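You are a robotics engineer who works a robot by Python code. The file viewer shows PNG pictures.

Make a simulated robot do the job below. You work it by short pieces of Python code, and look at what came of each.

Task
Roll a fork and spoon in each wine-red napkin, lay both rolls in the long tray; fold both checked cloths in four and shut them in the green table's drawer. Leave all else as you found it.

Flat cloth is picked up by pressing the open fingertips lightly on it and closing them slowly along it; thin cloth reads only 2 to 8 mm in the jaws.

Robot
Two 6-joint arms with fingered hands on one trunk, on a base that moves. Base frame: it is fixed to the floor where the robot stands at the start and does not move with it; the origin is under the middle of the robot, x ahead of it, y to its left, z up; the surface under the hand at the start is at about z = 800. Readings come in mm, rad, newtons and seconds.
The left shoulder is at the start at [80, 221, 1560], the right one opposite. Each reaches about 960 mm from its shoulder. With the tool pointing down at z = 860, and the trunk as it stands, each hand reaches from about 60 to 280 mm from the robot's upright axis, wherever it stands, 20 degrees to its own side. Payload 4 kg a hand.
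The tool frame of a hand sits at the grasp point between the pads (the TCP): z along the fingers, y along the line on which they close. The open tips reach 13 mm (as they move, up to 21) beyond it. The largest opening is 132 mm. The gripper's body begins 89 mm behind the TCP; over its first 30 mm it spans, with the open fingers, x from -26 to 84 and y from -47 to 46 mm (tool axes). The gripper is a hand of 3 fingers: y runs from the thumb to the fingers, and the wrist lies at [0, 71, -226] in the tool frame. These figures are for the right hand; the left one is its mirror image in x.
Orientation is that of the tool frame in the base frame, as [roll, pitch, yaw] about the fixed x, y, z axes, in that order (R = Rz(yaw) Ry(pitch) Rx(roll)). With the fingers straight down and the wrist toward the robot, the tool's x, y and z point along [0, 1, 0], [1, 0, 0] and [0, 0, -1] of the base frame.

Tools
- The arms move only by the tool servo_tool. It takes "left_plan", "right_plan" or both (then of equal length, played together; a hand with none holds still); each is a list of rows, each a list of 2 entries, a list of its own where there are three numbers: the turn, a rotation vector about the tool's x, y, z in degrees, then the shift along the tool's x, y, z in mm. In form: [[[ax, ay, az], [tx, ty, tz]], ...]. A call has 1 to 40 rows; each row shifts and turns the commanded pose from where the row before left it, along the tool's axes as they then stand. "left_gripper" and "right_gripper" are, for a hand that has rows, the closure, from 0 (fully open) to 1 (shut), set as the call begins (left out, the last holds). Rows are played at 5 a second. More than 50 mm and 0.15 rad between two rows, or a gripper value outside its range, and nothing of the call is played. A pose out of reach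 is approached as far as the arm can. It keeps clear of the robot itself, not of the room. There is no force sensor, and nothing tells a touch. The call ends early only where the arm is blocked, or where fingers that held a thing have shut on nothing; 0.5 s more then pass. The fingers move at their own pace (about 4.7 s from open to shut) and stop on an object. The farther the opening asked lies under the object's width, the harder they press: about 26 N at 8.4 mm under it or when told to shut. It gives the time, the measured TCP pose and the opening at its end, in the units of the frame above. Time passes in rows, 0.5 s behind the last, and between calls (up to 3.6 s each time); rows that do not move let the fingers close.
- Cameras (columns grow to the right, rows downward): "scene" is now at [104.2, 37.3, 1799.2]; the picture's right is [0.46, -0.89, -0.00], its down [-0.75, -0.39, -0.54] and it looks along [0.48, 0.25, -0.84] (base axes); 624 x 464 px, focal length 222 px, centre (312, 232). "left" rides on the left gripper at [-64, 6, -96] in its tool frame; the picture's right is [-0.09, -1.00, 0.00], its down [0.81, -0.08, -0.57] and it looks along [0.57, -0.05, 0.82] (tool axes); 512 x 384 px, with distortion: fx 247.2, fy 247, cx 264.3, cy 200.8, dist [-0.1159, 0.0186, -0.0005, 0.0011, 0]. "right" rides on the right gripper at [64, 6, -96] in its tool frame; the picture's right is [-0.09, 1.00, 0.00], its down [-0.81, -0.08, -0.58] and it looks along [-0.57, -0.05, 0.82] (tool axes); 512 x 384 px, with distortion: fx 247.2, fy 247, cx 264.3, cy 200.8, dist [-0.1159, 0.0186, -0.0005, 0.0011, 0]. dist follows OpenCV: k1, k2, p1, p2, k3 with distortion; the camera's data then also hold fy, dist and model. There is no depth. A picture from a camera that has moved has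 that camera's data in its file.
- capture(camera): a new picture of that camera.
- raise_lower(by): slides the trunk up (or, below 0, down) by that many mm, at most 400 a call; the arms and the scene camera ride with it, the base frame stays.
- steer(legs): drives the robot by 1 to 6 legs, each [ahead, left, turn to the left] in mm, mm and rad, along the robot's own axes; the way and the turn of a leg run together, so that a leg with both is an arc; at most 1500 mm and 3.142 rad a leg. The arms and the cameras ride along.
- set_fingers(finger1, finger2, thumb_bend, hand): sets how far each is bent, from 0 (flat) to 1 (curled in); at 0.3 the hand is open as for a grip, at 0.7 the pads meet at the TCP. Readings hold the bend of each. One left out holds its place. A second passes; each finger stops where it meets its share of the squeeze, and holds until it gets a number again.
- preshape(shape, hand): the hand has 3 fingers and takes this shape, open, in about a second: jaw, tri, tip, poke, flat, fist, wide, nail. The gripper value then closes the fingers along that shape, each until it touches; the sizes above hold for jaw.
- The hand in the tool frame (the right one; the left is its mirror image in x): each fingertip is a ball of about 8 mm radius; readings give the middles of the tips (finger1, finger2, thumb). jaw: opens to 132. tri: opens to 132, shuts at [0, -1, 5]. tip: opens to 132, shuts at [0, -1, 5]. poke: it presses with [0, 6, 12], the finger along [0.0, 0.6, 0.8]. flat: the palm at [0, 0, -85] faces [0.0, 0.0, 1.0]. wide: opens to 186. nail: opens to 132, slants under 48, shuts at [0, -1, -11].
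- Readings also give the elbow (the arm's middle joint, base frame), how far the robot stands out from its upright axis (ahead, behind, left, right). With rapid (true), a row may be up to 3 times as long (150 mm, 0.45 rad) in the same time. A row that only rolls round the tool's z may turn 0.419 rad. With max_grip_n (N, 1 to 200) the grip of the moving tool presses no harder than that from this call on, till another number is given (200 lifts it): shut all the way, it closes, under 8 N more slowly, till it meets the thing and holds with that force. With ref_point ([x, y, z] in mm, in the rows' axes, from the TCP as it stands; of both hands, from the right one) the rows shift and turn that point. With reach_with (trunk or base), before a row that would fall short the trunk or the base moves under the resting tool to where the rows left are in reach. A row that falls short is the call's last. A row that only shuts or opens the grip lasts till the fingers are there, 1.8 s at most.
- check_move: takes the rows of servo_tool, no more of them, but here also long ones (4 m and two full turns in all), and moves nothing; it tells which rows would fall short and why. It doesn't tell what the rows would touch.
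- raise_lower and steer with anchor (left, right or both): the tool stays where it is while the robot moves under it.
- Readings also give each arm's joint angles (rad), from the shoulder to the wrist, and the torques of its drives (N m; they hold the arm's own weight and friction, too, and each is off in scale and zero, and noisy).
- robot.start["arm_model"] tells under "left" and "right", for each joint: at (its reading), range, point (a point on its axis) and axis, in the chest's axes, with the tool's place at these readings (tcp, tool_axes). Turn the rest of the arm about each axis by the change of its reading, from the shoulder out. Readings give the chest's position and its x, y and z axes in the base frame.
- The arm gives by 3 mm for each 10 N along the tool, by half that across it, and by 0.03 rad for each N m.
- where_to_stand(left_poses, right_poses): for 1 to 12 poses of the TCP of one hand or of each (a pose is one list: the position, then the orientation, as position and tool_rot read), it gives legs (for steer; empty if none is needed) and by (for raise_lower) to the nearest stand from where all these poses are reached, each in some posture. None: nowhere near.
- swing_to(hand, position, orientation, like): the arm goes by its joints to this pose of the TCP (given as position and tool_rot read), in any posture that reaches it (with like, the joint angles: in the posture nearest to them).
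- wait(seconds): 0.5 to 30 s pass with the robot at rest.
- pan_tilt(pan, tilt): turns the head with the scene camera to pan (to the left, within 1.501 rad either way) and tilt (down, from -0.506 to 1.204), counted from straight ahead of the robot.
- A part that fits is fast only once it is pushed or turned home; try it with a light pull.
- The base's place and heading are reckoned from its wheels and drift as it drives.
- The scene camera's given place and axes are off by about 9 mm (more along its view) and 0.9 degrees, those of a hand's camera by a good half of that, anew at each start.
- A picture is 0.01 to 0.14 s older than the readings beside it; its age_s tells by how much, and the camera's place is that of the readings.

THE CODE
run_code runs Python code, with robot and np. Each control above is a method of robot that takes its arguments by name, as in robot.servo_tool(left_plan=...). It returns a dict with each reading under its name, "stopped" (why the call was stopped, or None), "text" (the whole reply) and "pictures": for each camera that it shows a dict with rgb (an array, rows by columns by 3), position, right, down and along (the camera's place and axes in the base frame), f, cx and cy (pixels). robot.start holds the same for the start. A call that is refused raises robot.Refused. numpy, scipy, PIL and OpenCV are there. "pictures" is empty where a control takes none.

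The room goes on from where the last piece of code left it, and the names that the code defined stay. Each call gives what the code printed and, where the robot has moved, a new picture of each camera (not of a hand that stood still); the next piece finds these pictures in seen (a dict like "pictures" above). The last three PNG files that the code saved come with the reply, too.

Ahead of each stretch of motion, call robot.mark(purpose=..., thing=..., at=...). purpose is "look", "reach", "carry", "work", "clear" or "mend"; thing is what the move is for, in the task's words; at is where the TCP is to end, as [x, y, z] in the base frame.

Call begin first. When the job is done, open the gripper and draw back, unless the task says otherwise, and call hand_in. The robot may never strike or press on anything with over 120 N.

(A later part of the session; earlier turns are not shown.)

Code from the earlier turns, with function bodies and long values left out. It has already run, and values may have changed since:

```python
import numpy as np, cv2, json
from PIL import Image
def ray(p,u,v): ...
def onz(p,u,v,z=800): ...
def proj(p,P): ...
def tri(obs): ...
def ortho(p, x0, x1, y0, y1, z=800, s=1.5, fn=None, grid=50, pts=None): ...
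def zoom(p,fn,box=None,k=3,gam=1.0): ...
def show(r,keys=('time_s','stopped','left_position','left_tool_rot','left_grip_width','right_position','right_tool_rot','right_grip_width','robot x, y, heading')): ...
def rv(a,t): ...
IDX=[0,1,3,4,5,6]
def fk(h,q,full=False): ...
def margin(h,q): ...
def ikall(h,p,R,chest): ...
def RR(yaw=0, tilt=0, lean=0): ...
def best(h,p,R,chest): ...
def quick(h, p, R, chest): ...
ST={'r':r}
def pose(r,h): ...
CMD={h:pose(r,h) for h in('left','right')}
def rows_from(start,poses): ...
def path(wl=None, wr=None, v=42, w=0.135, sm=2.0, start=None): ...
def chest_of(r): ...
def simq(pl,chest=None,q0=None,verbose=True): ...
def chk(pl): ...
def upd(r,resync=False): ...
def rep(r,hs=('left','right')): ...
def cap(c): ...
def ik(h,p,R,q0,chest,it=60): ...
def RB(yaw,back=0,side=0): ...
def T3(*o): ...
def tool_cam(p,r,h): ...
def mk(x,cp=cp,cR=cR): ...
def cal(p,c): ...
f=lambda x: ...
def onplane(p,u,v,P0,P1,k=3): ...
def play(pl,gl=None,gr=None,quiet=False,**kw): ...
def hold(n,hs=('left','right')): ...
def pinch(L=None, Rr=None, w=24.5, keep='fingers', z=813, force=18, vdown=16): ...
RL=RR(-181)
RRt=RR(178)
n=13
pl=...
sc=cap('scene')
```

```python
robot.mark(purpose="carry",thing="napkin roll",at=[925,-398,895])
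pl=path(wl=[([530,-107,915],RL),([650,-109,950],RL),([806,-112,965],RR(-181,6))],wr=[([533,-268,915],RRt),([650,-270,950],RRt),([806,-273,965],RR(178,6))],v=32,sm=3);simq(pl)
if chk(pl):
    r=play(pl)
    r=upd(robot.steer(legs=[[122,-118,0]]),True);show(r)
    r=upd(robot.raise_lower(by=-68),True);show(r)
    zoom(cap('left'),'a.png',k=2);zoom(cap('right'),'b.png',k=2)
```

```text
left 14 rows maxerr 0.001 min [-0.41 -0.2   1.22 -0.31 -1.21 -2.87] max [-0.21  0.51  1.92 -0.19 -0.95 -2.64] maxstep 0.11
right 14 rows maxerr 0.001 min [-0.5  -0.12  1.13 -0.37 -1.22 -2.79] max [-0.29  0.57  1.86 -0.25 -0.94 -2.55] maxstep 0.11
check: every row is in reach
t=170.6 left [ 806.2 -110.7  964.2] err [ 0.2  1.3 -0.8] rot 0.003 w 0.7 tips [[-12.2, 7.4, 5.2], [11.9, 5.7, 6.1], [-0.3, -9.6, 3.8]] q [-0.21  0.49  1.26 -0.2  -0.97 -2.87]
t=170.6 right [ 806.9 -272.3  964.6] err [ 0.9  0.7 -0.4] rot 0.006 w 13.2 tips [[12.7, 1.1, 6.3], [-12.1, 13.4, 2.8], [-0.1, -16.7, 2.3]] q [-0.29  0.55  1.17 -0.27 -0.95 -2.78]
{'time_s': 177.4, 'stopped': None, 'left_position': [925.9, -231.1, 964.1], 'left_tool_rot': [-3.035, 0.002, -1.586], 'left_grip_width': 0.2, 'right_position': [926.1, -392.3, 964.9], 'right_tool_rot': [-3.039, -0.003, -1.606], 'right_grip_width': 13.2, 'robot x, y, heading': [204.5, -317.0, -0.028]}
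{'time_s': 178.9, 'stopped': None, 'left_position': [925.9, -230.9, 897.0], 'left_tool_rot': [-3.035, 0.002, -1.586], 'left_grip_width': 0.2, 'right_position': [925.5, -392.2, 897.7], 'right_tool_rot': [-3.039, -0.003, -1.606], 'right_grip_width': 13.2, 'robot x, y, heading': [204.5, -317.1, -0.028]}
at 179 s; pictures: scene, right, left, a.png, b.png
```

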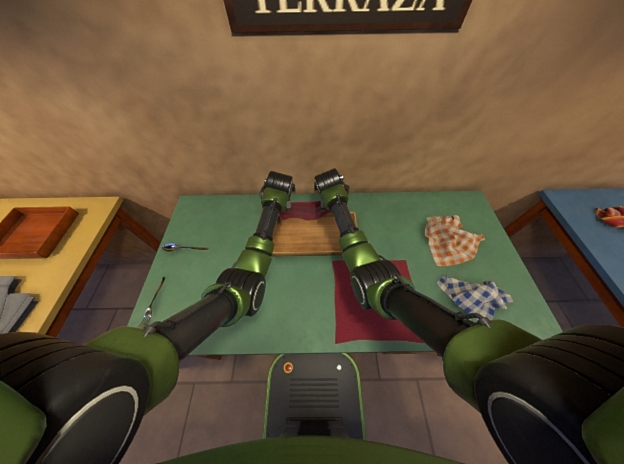

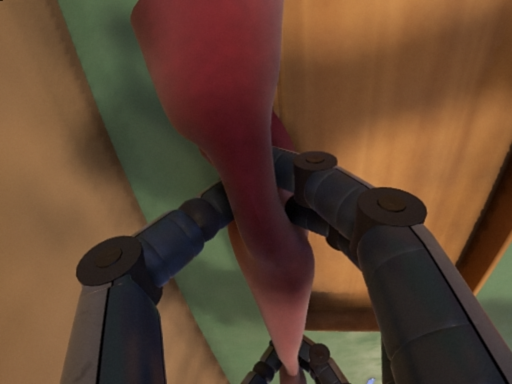

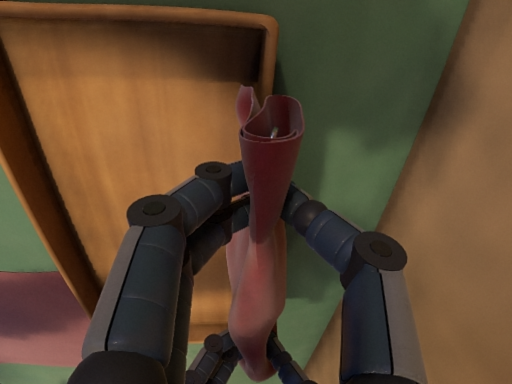

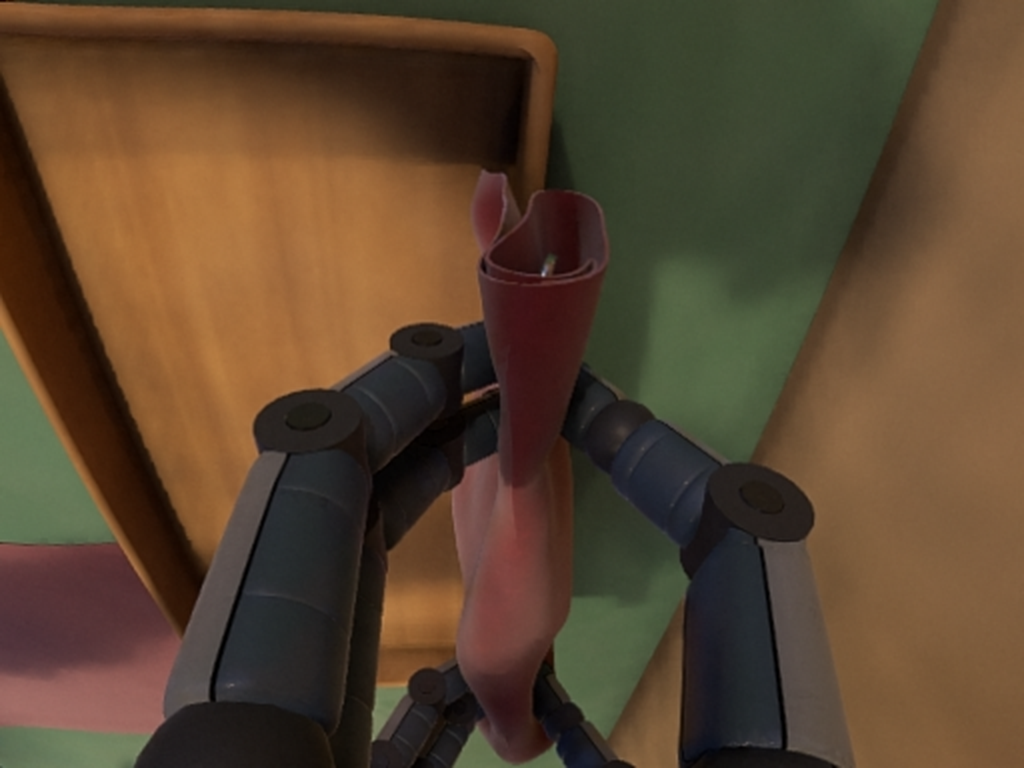

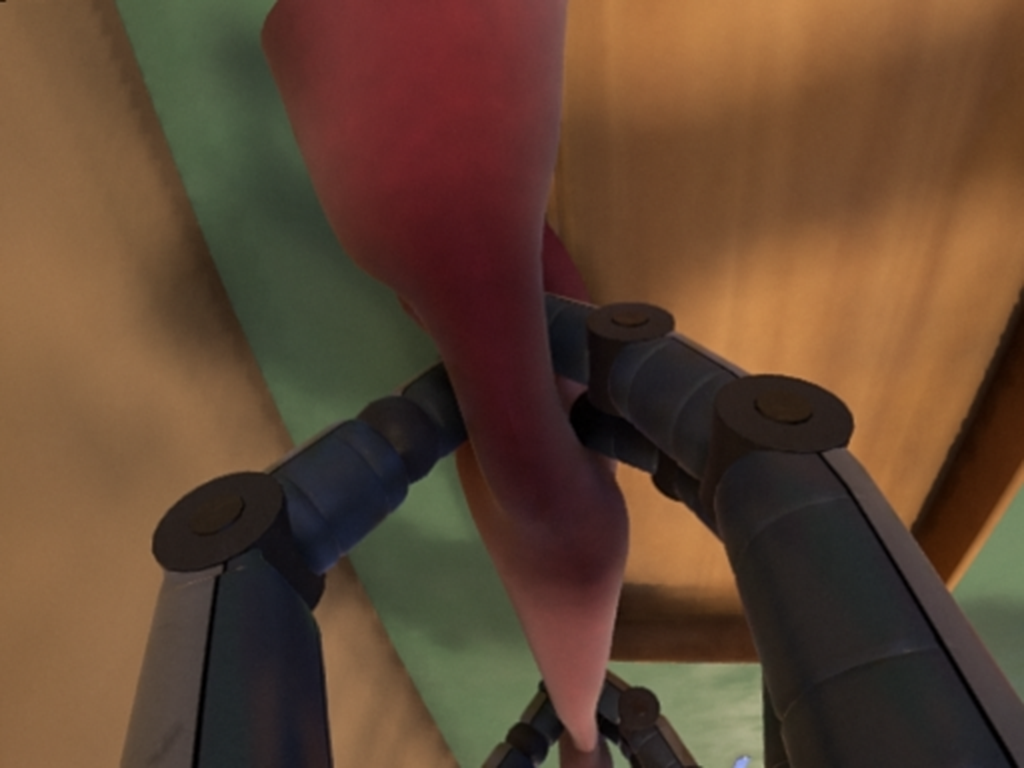

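```python
pL=cal(cap('left'),'left');print(onz(pL,515/2,165/2,808),onz(pL,548/2,42/2,830),onz(pL,4/2,25/2,830))
robot.mark(purpose="carry",thing="napkin roll",at=[858,-393,827])
wl=[([922,-231,878],RR(-181,5)),([890,-230,853],RR(-181,0)),([866,-229,836],RR(-181,-7)),([860,-229,827],RR(-181,-11),6)]
wr=[([922,-392,878],RR(178,5)),([890,-391,853],RR(178,0)),([865,-390,836],RR(178,-7)),([858,-390,827],RR(178,-11),6)]
pl=path(wl=wl,wr=wr,v=11,sm=2);simq(pl)
if chk(pl):
    r=play(pl)
    zoom(cap('left'),'a.png',k=2);zoom(cap('right'),'b.png',k=2);zoom(cap('scene'),'c.png',box=(240,160,400,270),k=7)
```

```text
[ 928.16 -190.78  808.  ] [ 933.72 -152.16  830.  ] [ 779.49 -150.43  830.  ]
left 13 rows maxerr 0.001 min [-0.22  0.47  1.06 -0.2  -1.09 -2.89] max [-0.21  0.52  1.22 -0.12 -0.94 -2.87] maxstep 0.03
right 13 rows maxerr 0.001 min [-0.3   0.52  0.98 -0.27 -1.07 -2.8 ] max [-0.29  0.57  1.14 -0.16 -0.92 -2.76] maxstep 0.03
check: every row is in reach
t=182.1 left [ 860.5 -228.6  829.8] err [0.5 0.4 2.8] rot 0.005 w 0.4 tips [[-12.3, 5.7, 4.8], [11.9, 5.7, 6.1], [-0.3, -9.6, 3.8]] q [-0.21  0.5   1.1  -0.12 -1.1  -2.89]
t=182.1 right [ 858.8 -390.   828.6] err [0.8 0.  1.6] rot 0.009 w 13.6 tips [[11.6, 2.7, 7.4], [-11.6, 15.5, 4.5], [-0.3, -18.2, 3.1]] q [-0.29  0.56  1.01 -0.17 -1.08 -2.8 ]
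at 182 s; pictures: scene, right, left, a.png, b.png, c.png
```

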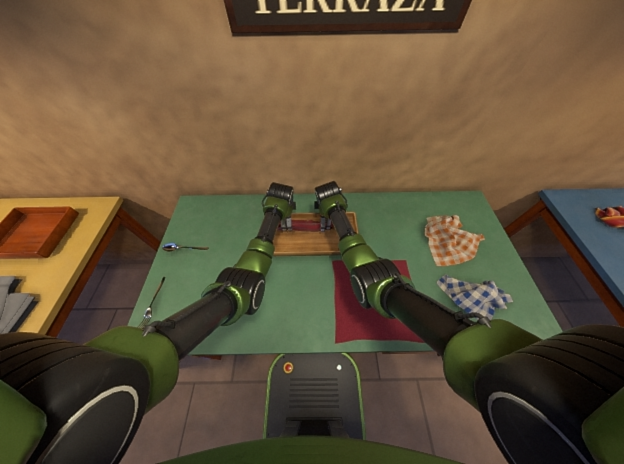

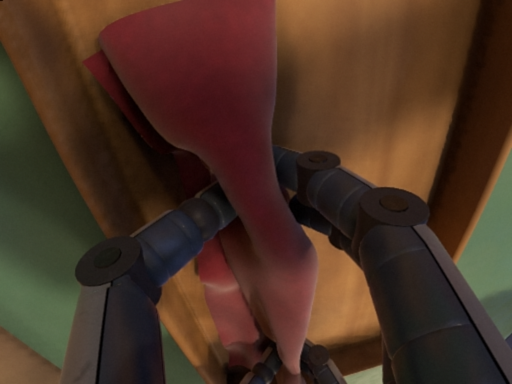

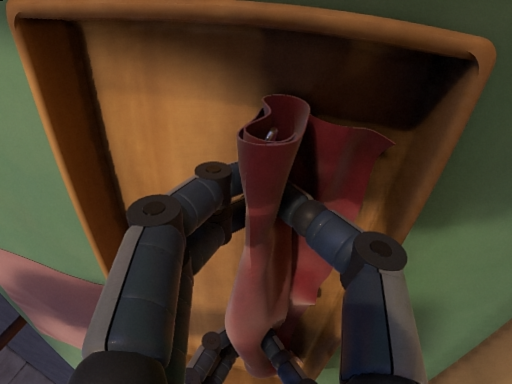

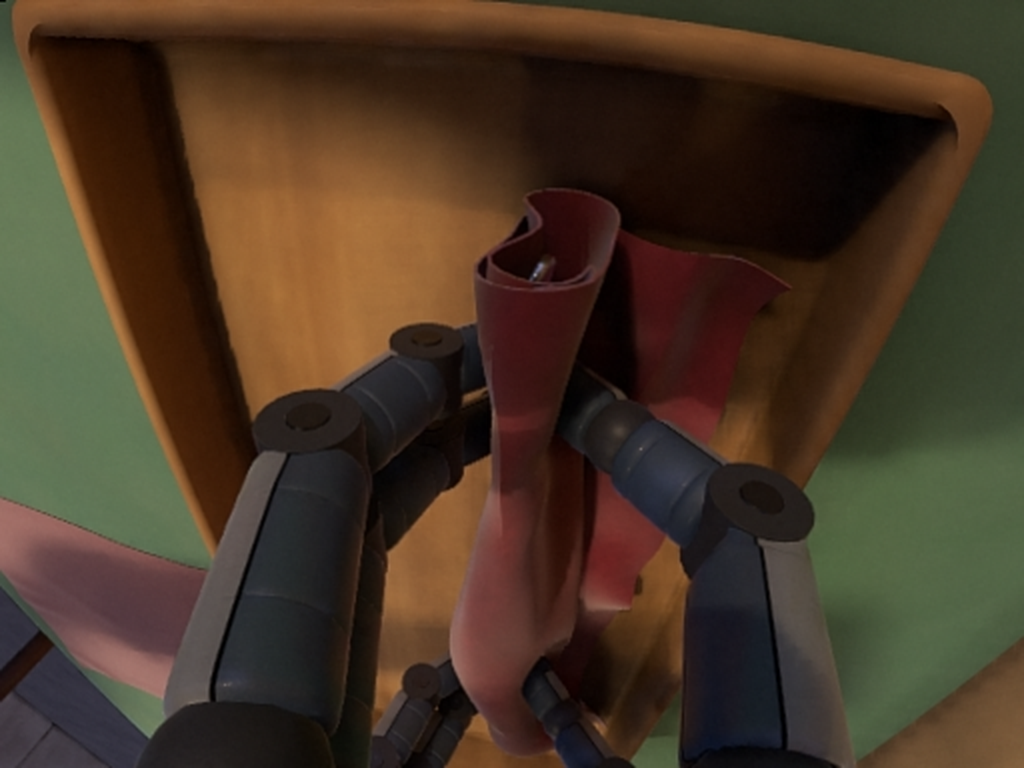

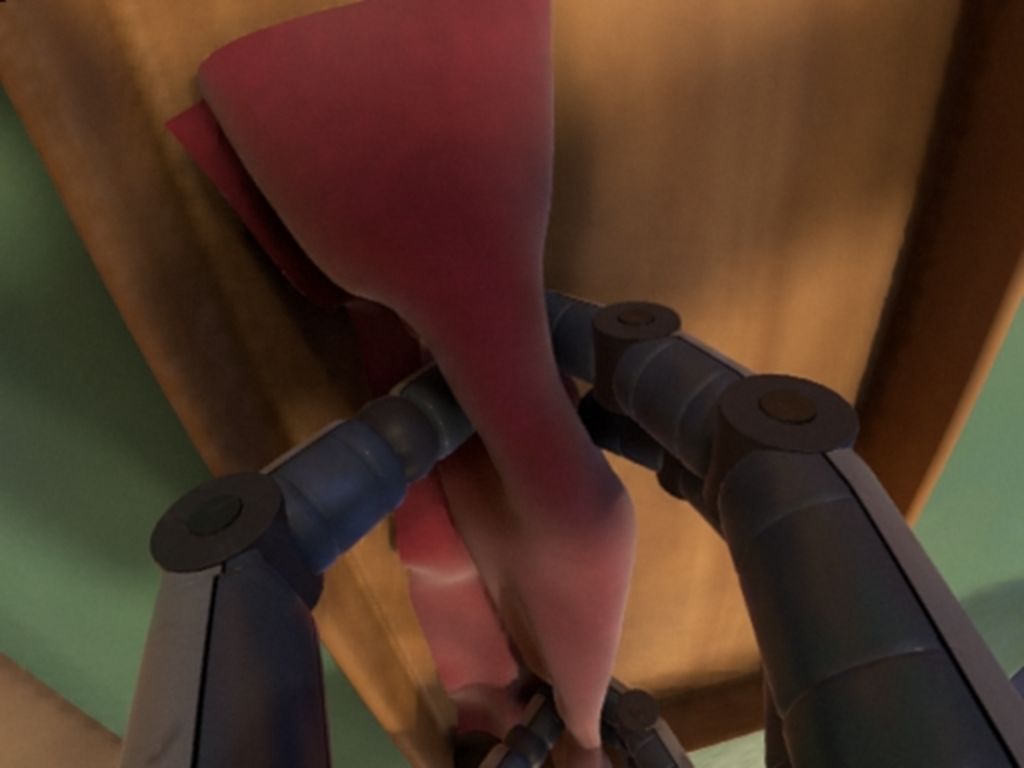

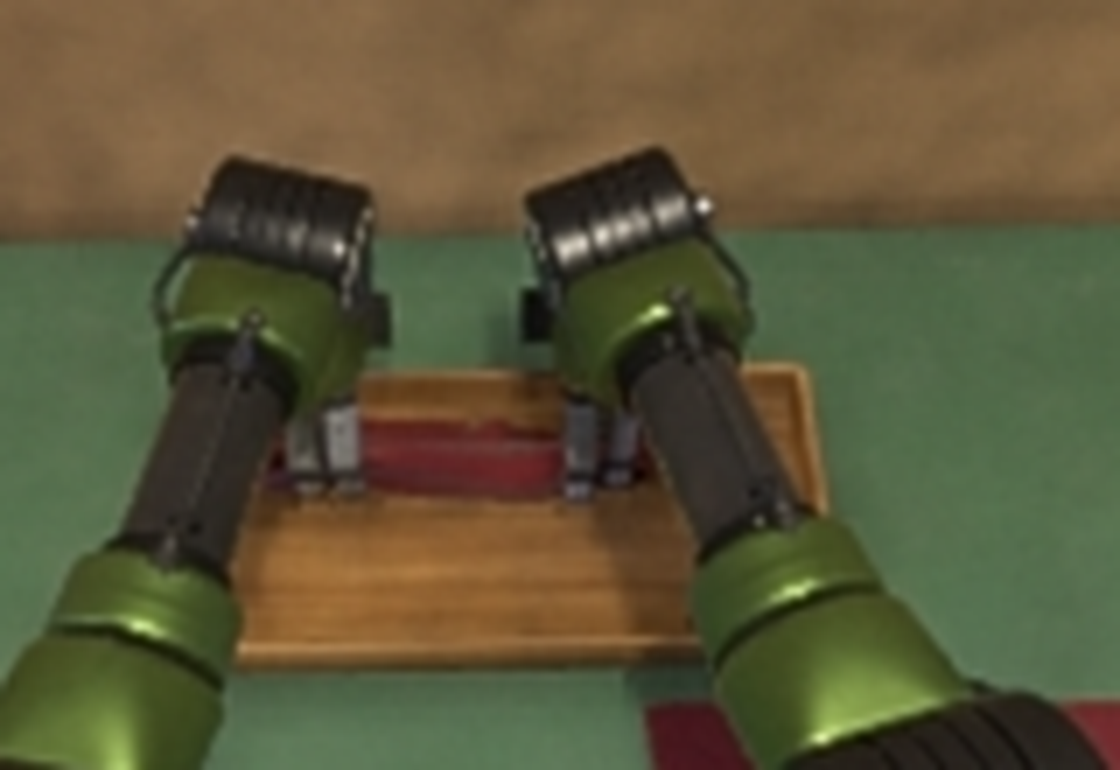

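```python
robot.mark(purpose="clear",thing="napkin roll",at=[880,-390,900])
n=8
pl={'left':[(np.array([860+22*(i+1)/n,-229,831+3*(i+1)/n]),RR(-181,-11+5*(i+1)/n)) for i in range(n)],
    'right':[(np.array([858+18*min(1,(i+1)/6.5),-390,830+3*(i+1)/n]),RR(178,-11+5*(i+1)/n)) for i in range(n)]}
r=play(pl,gl=0.64,gr=0.6)
zoom(cap('left'),'a.png',k=2)
pl=path(wl=[([897,-229,846],RR(-181,-3)),([900,-229,875],RR(-181,2)),([880,-225,905],RR(-181,6))],wr=[([889,-390,848],RR(178,-3)),([892,-390,876],RR(178,2)),([875,-395,905],RR(178,6))],v=12,sm=1);simq(pl)
r=play(pl)
zoom(cap('left'),'b.png',k=2);zoom(cap('right'),'c.png',k=2)
```

```text
t=185.2 left [ 880.7 -229.2  833.9] err [-1.3 -0.2 -0.1] rot 0.004 w 47.1 tips [[-13.0, 32.1, 5.7], [11.8, 31.6, 4.9], [0.5, -32.4, 2.9]] q [-0.21  0.51  1.1  -0.14 -1.03 -2.88]
t=185.2 right [ 876.2 -389.7  832.5] err [ 0.2  0.3 -0.5] rot 0.006 w 52.8 tips [[11.5, 35.6, 4.7], [-11.7, 34.1, 5.7], [-0.1, -36.1, 3.7]] q [-0.3   0.55  1.03 -0.2  -1.01 -2.78]
left 9 rows maxerr 0.001 min [-0.22  0.38  1.07 -0.19 -1.06 -2.88] max [-0.21  0.53  1.46 -0.14 -0.99 -2.88] maxstep 0.07
right 9 rows maxerr 0.001 min [-0.31  0.41  1.01 -0.26 -1.06 -2.79] max [-0.29  0.56  1.4  -0.2  -0.99 -2.78] maxstep 0.06
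t=187.4 left [ 878.3 -225.8  904.2] err [-1.7 -0.8 -0.8] rot 0.000 w 47.1 tips [[-13.0, 32.1, 5.7], [11.8, 31.6, 4.9], [0.5, -32.4, 2.9]] q [-0.23  0.37  1.48 -0.19 -1.06 -2.88]
t=187.4 right [ 875.5 -395.   904.6] err [ 0.5  0.  -0.4] rot 0.004 w 52.4 tips [[11.5, 35.6, 4.7], [-11.7, 34.1, 5.7], [-0.1, -36.1, 3.7]] q [-0.31  0.41  1.42 -0.27 -1.06 -2.79]
at 187 s; pictures: scene, right, left, a.png, b.png, c.png
```

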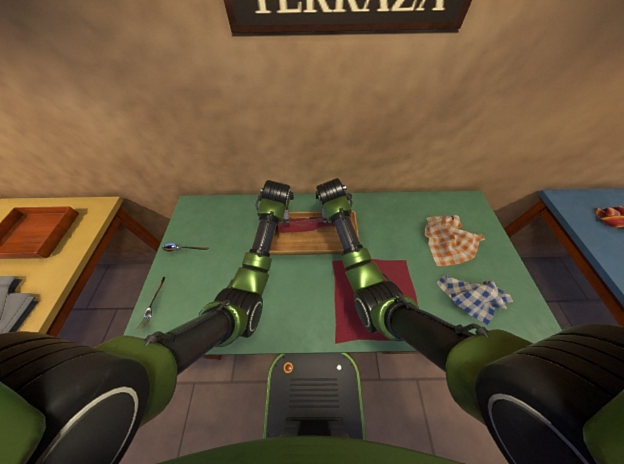

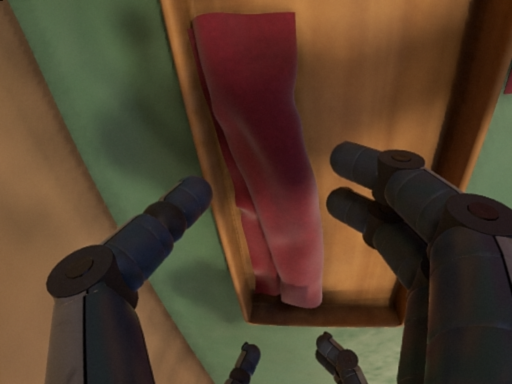

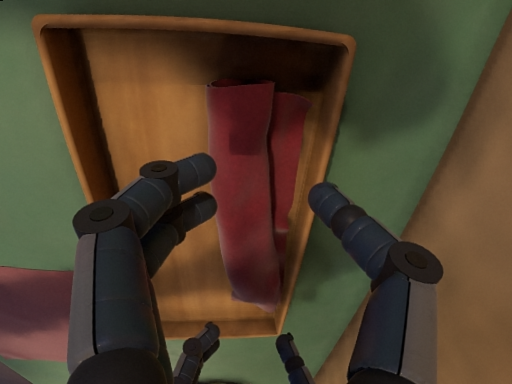

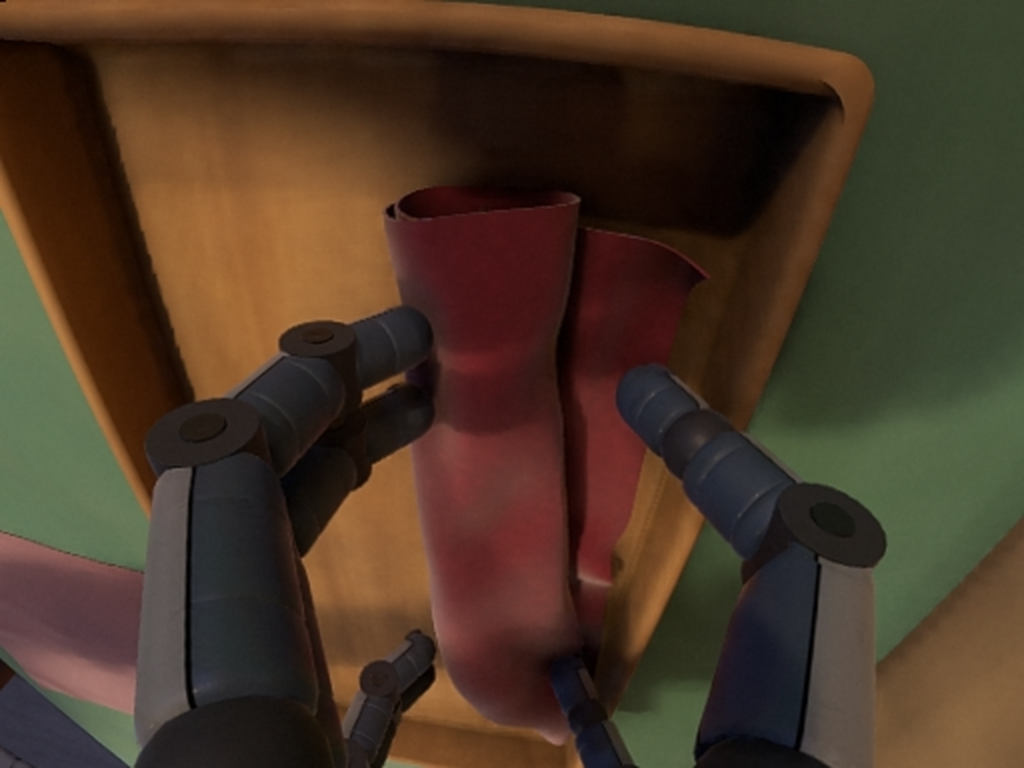

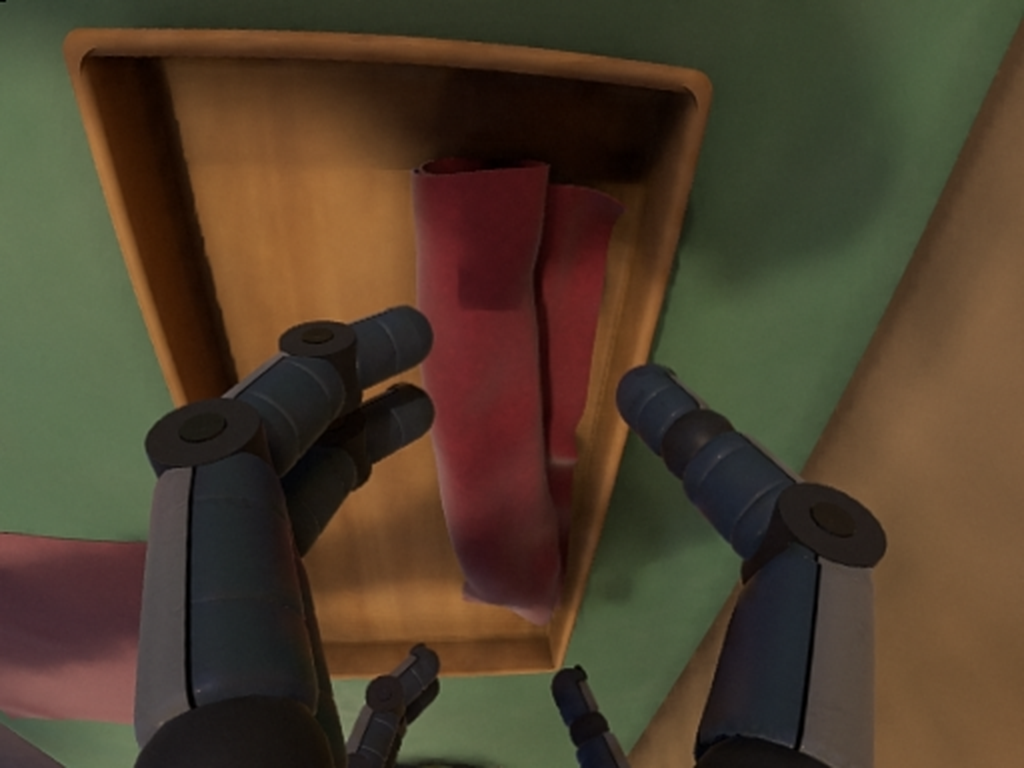

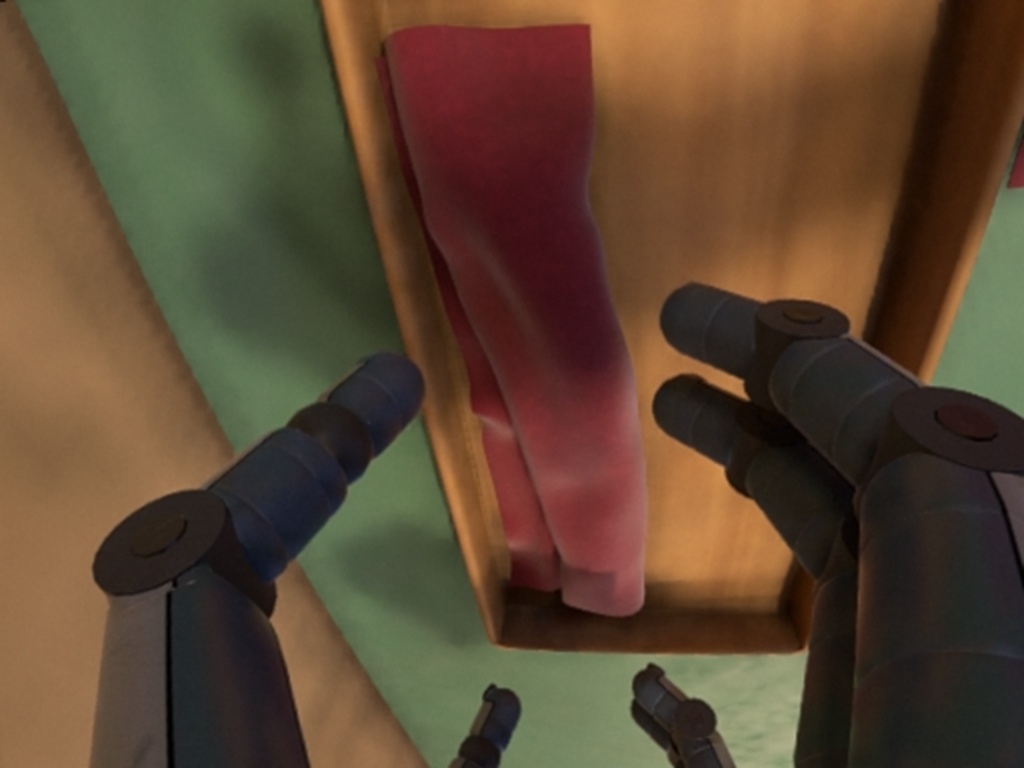

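```python
pL=cal(cap('left'),'left');pR=cal(cap('right'),'right')
Image.fromarray(np.vstack([ortho(pL,720,960,-560,-130,s=3,z=815,grid=25),ortho(pR,720,960,-560,-130,s=3,z=815,grid=25)])).save('a.png')
```

```text
at 187 s; pictures: a.png
```

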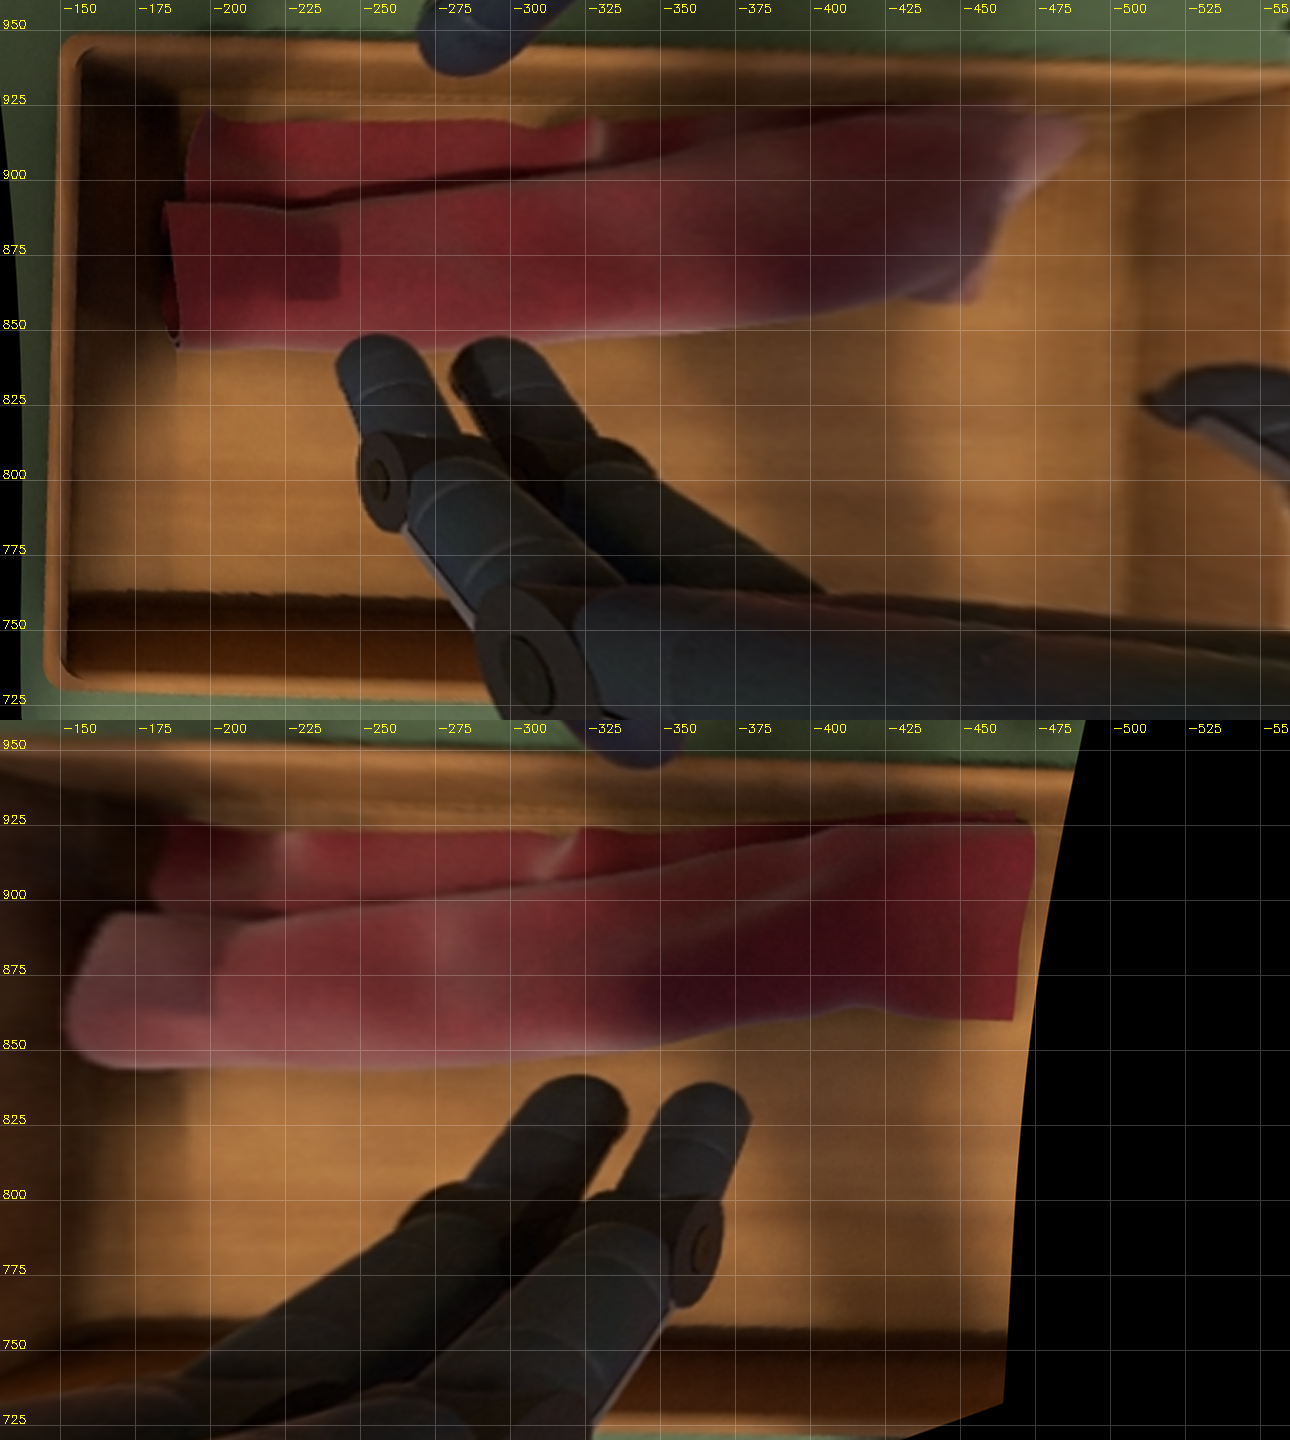

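```python
R=RR(-181,10);tl=np.array([0,32,5.2])
T=lambda x,y,z:np.array([x,y,z])-R@tl
robot.mark(purpose="work",thing="napkin roll",at=T(898,-228,822).tolist())
r=play(path(wl=[(T(855,-228,845),R),(T(855,-228,825),R,8)],v=18,sm=1))
for z in(822,819.5,817):
    e=r['left_position'][2]-CMD['left'][0][2]
    if e>0.7:break
    r=play({'left':[(T(855,-228,z),R)]})
print(pose(r,'left')[0]+R@tl)
zoom(cap('left'),'a.png',k=2)
```

```text
t=189.2 left [ 884.7 -228.6  835.5] err [-0.91 -0.07 -0.18] rot 0.003 w 47.1 tips [[-13.0, 32.1, 5.7], [11.8, 31.6, 4.9], [0.5, -32.4, 2.9]] q [-0.23  0.33  1.31 -0.26 -0.8  -2.8 ]
t=189.8 left [ 884.3 -228.4  832.4] err [-1.31  0.13 -0.28] rot 0.000 w 47.1 tips [[-13.0, 32.1, 5.7], [11.8, 31.6, 4.9], [0.5, -32.4, 2.9]] q [-0.23  0.33  1.31 -0.27 -0.79 -2.79]
t=190.5 left [ 884.3 -228.6  829.7] err [-1.31 -0.07 -0.48] rot 0.000 w 47.1 tips [[-13.0, 32.1, 5.7], [11.8, 31.6, 4.9], [0.5, -32.4, 2.9]] q [-0.23  0.33  1.3  -0.27 -0.78 -2.79]
t=191.1 left [ 884.  -228.5  828.6] err [-1.61  0.03  0.92] rot 0.000 w 47.1 tips [[-13.0, 32.1, 5.7], [11.8, 31.6, 4.9], [0.5, -32.4, 2.9]] q [-0.23  0.33  1.29 -0.27 -0.78 -2.79]
[ 853.39 -227.97  817.92]
at 191 s; pictures: scene, left, a.png
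```

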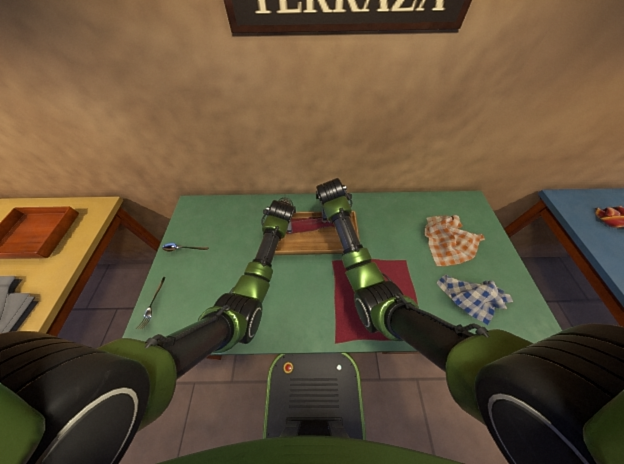

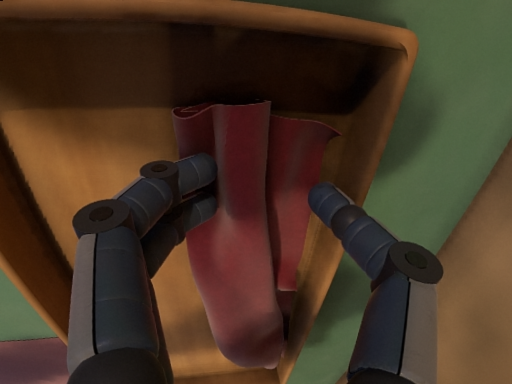

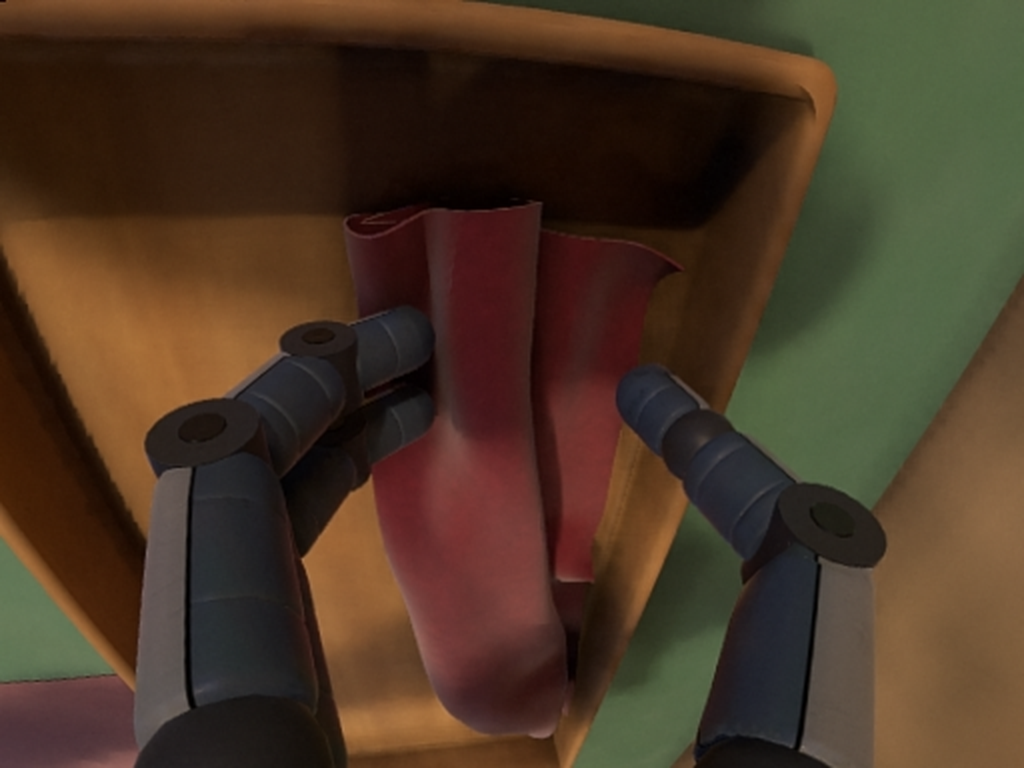

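```python
def TT(x,y,z,R,tl=np.array([0,32,5.2])): return (np.array([x,y,z])-R@tl,R)
pl=path(wl=[TT(858,-228,818.5,RR(-181,20)),TT(868,-228,819.5,RR(-181,28))+(6,),TT(893,-228,821.5,RR(-181,28))+(6,)],v=6,w=.08,sm=1);simq(pl)
r=play(pl)
zoom(cap('left'),'a.png',k=2)
robot.mark(purpose="clear",thing="napkin roll",at=[860,-225,910])
r=play(path(wl=[TT(890,-228,850,RR(-181,25)),([870,-225,905],RR(-181,10))],v=20,sm=1))
pL=cal(cap('left'),'left');pR=cal(cap('right'),'right');zoom(pL,'b.png',k=2)
Image.fromarray(np.vstack([ortho(pL,720,960,-560,-130,s=2.5,z=815,grid=25),ortho(pR,720,960,-560,-130,s=2.5,z=815,grid=25)])).save('c.png')
```

```text
left 10 rows maxerr 0.001 min [-0.26  0.21  1.27 -0.58 -0.74 -2.77] max [-0.23  0.33  1.36 -0.29 -0.44 -2.51] maxstep 0.08
t=193.6 left [ 917.4 -228.9  840.4] err [-1.41 -0.45 -0.71] rot 0.004 w 47.1 tips [[-11.4, 31.8, 5.2], [11.8, 31.6, 4.9], [0.5, -32.4, 2.9]] q [-0.25  0.26  1.29 -0.58 -0.45 -2.5 ]
t=195.3 left [ 868.6 -225.4  904.8] err [-1.4 -0.4 -0.2] rot 0.003 w 46.6 tips [[-11.4, 31.8, 5.2], [12.0, 31.3, 5.2], [0.5, -32.4, 2.9]] q [-0.24  0.3   1.56 -0.23 -1.01 -2.86]
at 195 s; pictures: scene, left, a.png, b.png, c.png
```

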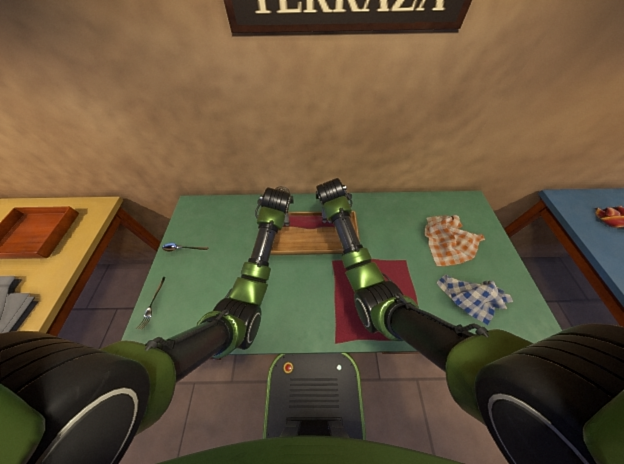

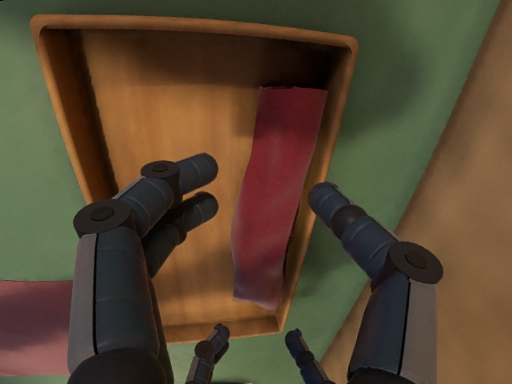

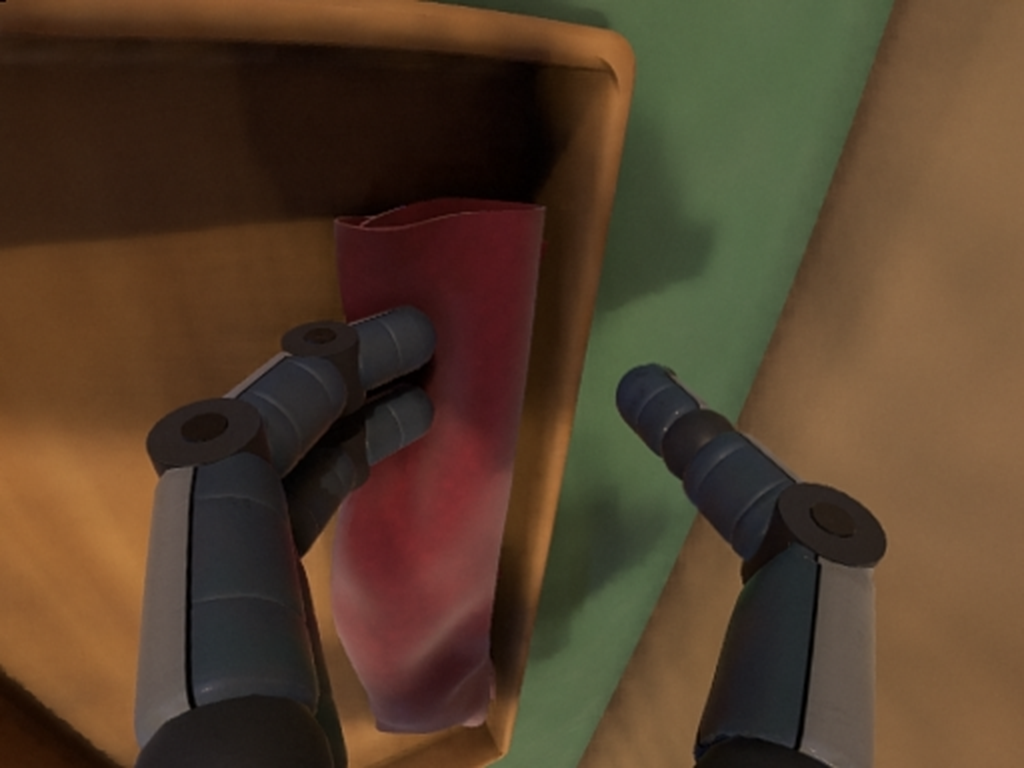

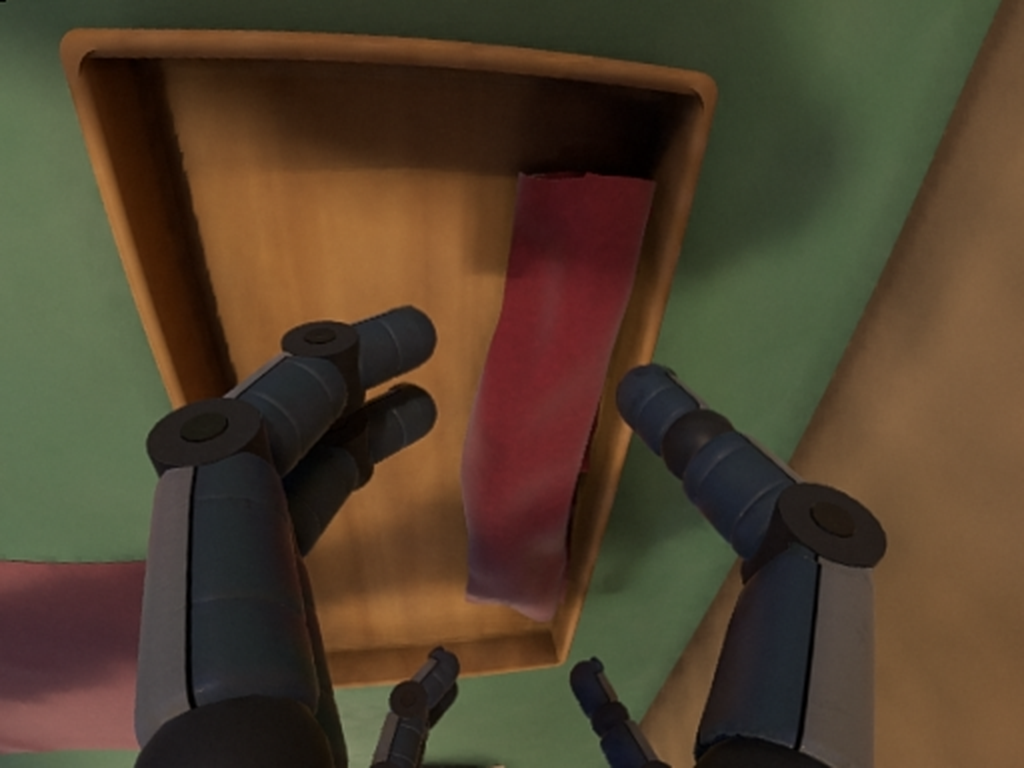

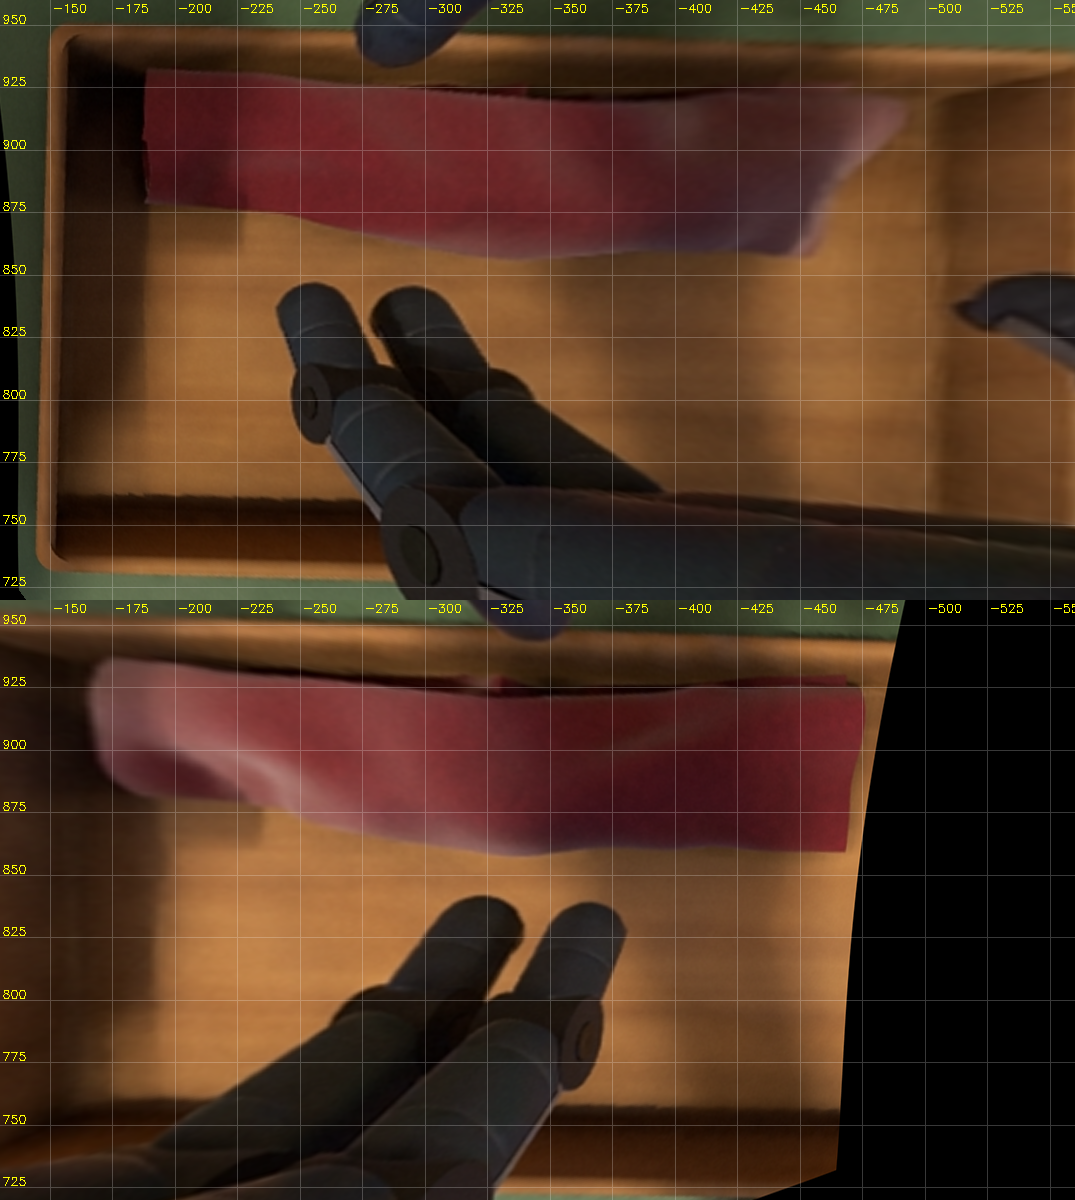

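```python
robot.mark(purpose="reach",thing="second wine-red napkin",at=[418,-410,850])
# poses in the present frame; the base then moves (-100,-112) and the trunk +48
pl=path(wl=[([840,-260,890],RR(-175,5)),([792,-312,835+0],RR(-170))],wr=[([720,-400,900],RR(170)),([522,-297,835],RR(160))],v=35)
pl=path(wl=[([792,-312,880],RR(-170))],wr=[([700,-400,895],RR(170)),([522,-297,880],RR(160))][1:],v=35)
simq(pl)
if chk(pl):
    r=play(pl,gl=0.93,gr=0.93)
    r=upd(robot.steer(legs=[[-97,-115,0]]),True);show(r)
    r=upd(robot.raise_lower(by=48,anchor='both'),True);show(r)
    pL=cal(cap('left'),'left');pR=cal(cap('right'),'right')
    Image.fromarray(np.hstack([ortho(pL,350,760,-750,-340,s=2,z=802,grid=25),ortho(pR,350,760,-750,-340,s=2,z=802,grid=25)])).save('a.png')
```

```text
left 13 rows maxerr 0.001 min [-0.45  0.3   1.51 -0.42 -1.26 -2.85] max [-0.24  0.31  1.54 -0.23 -1.01 -2.47] maxstep 0.04
right 13 rows maxerr 0.001 min [-1.   -0.14  1.43 -0.68 -1.68 -2.77] max [-0.32  0.39  2.05 -0.27 -1.07 -1.98] maxstep 0.09
check: left hand would fall short: row 9, 10 (row 9: the arm would meet the other arm; short by 7.0 mm and 0.017 rad; the last pose is in reach with the trunk moved by 50.0 mm; with reach_with the robot looks for a place from which the rows are in reach)
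right hand would fall short: row 9, 10 (row 9: the arm would meet the other arm; short by 13.0 mm and 0.017 rad; another posture of the arm reaches the last pose; with reach_with the robot looks for a place from which the rows are in reach)
left fingertips at the last pose, as now bent (base frame): [[758.0, -306.0, 874.0], [763.0, -329.0, 874.0], [824.0, -306.0, 876.0]]
right fingertips at the last pose, as now bent (base frame): [[485.0, -296.0, 874.0], [495.0, -274.0, 874.0], [556.0, -309.0, 875.0]]
at 195 s; pictures: scene
```

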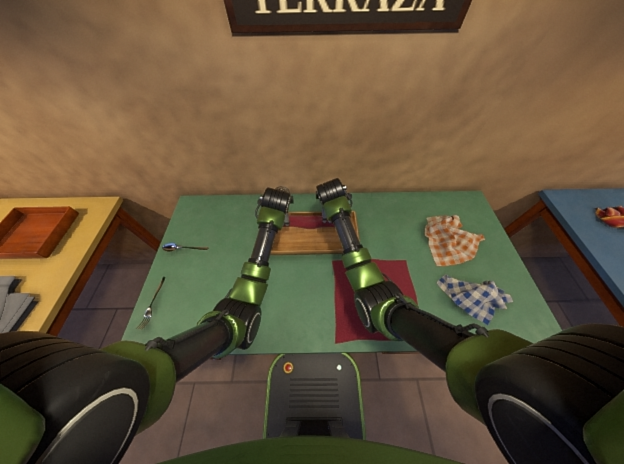

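```python
robot.mark(purpose="reach",thing="second wine-red napkin",at=[552,-420,830])
r=upd(robot.preshape(shape='wide',hand='right'));print(r['right_fingertips'])
pl=path(wl=[([740,-130,905],RR(-165))],wr=[([760,-410,890],RR(176,3)),([654,-422,815+0],RR(176.5))][:1],v=35)
pl=path(wl=[([740,-130,875],RR(-165))],wr=[([654,-422,835+25],RR(176))],v=35)
simq(pl)
if chk(pl):
    r=play(pl,gl=0.80)
    r=upd(robot.steer(legs=[[-102,-3,0]]),True);show(r)
    pR=cal(cap('right'),'right');sc=cap('scene')
    Image.fromarray(np.hstack([ortho(sc,350,760,-750,-300,s=2,z=802,grid=25),ortho(pR,350,760,-750,-300,s=2,z=802,grid=25)])).save('a.png')
```

```text
[[11.4, 100.5, -11.8], [-11.8, 101.4, -10.3], [0.6, -101.9, -14.3]]
left 9 rows maxerr 0.000 min [-0.23  0.03  1.55 -0.26 -1.24 -2.86] max [-0.11  0.3   1.85 -0.22 -1.01 -2.74] maxstep 0.05
right 9 rows maxerr 0.000 min [-0.4  -0.12  1.43 -0.3  -1.22 -2.79] max [-0.31  0.39  1.98 -0.26 -1.07 -2.69] maxstep 0.10
check: every row is in reach
t=198.4 left [ 739.4 -130.1  874.4] err [-0.6 -0.1 -0.6] rot 0.002 w 27.3 tips [[-11.9, 21.4, 4.4], [12.6, 21.1, 5.5], [-1.0, -23.0, 4.0]] q [-0.11  0.03  1.87 -0.27 -1.24 -2.74]
t=198.4 right [ 654.6 -422.2  859.7] err [ 0.6 -0.2 -0.3] rot 0.004 w 185.9 tips [[12.3, 102.8, -13.1], [-12.4, 102.4, -12.4], [-0.1, -102.2, -14.9]] q [-0.41 -0.12  1.98 -0.3  -1.22 -2.69]
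{'time_s': 200.5, 'stopped': None, 'left_position': [636.6, -130.4, 874.2], 'left_tool_rot': [3.14, 0.002, -1.313], 'left_grip_width': 27.3, 'right_position': [550.9, -422.5, 859.5], 'right_tool_rot': [3.14, -0.004, -1.644], 'right_grip_width': 185.9, 'robot x, y, heading': [94.6, -313.5, -0.03]}
at 200 s; pictures: scene, right, left, a.png
```

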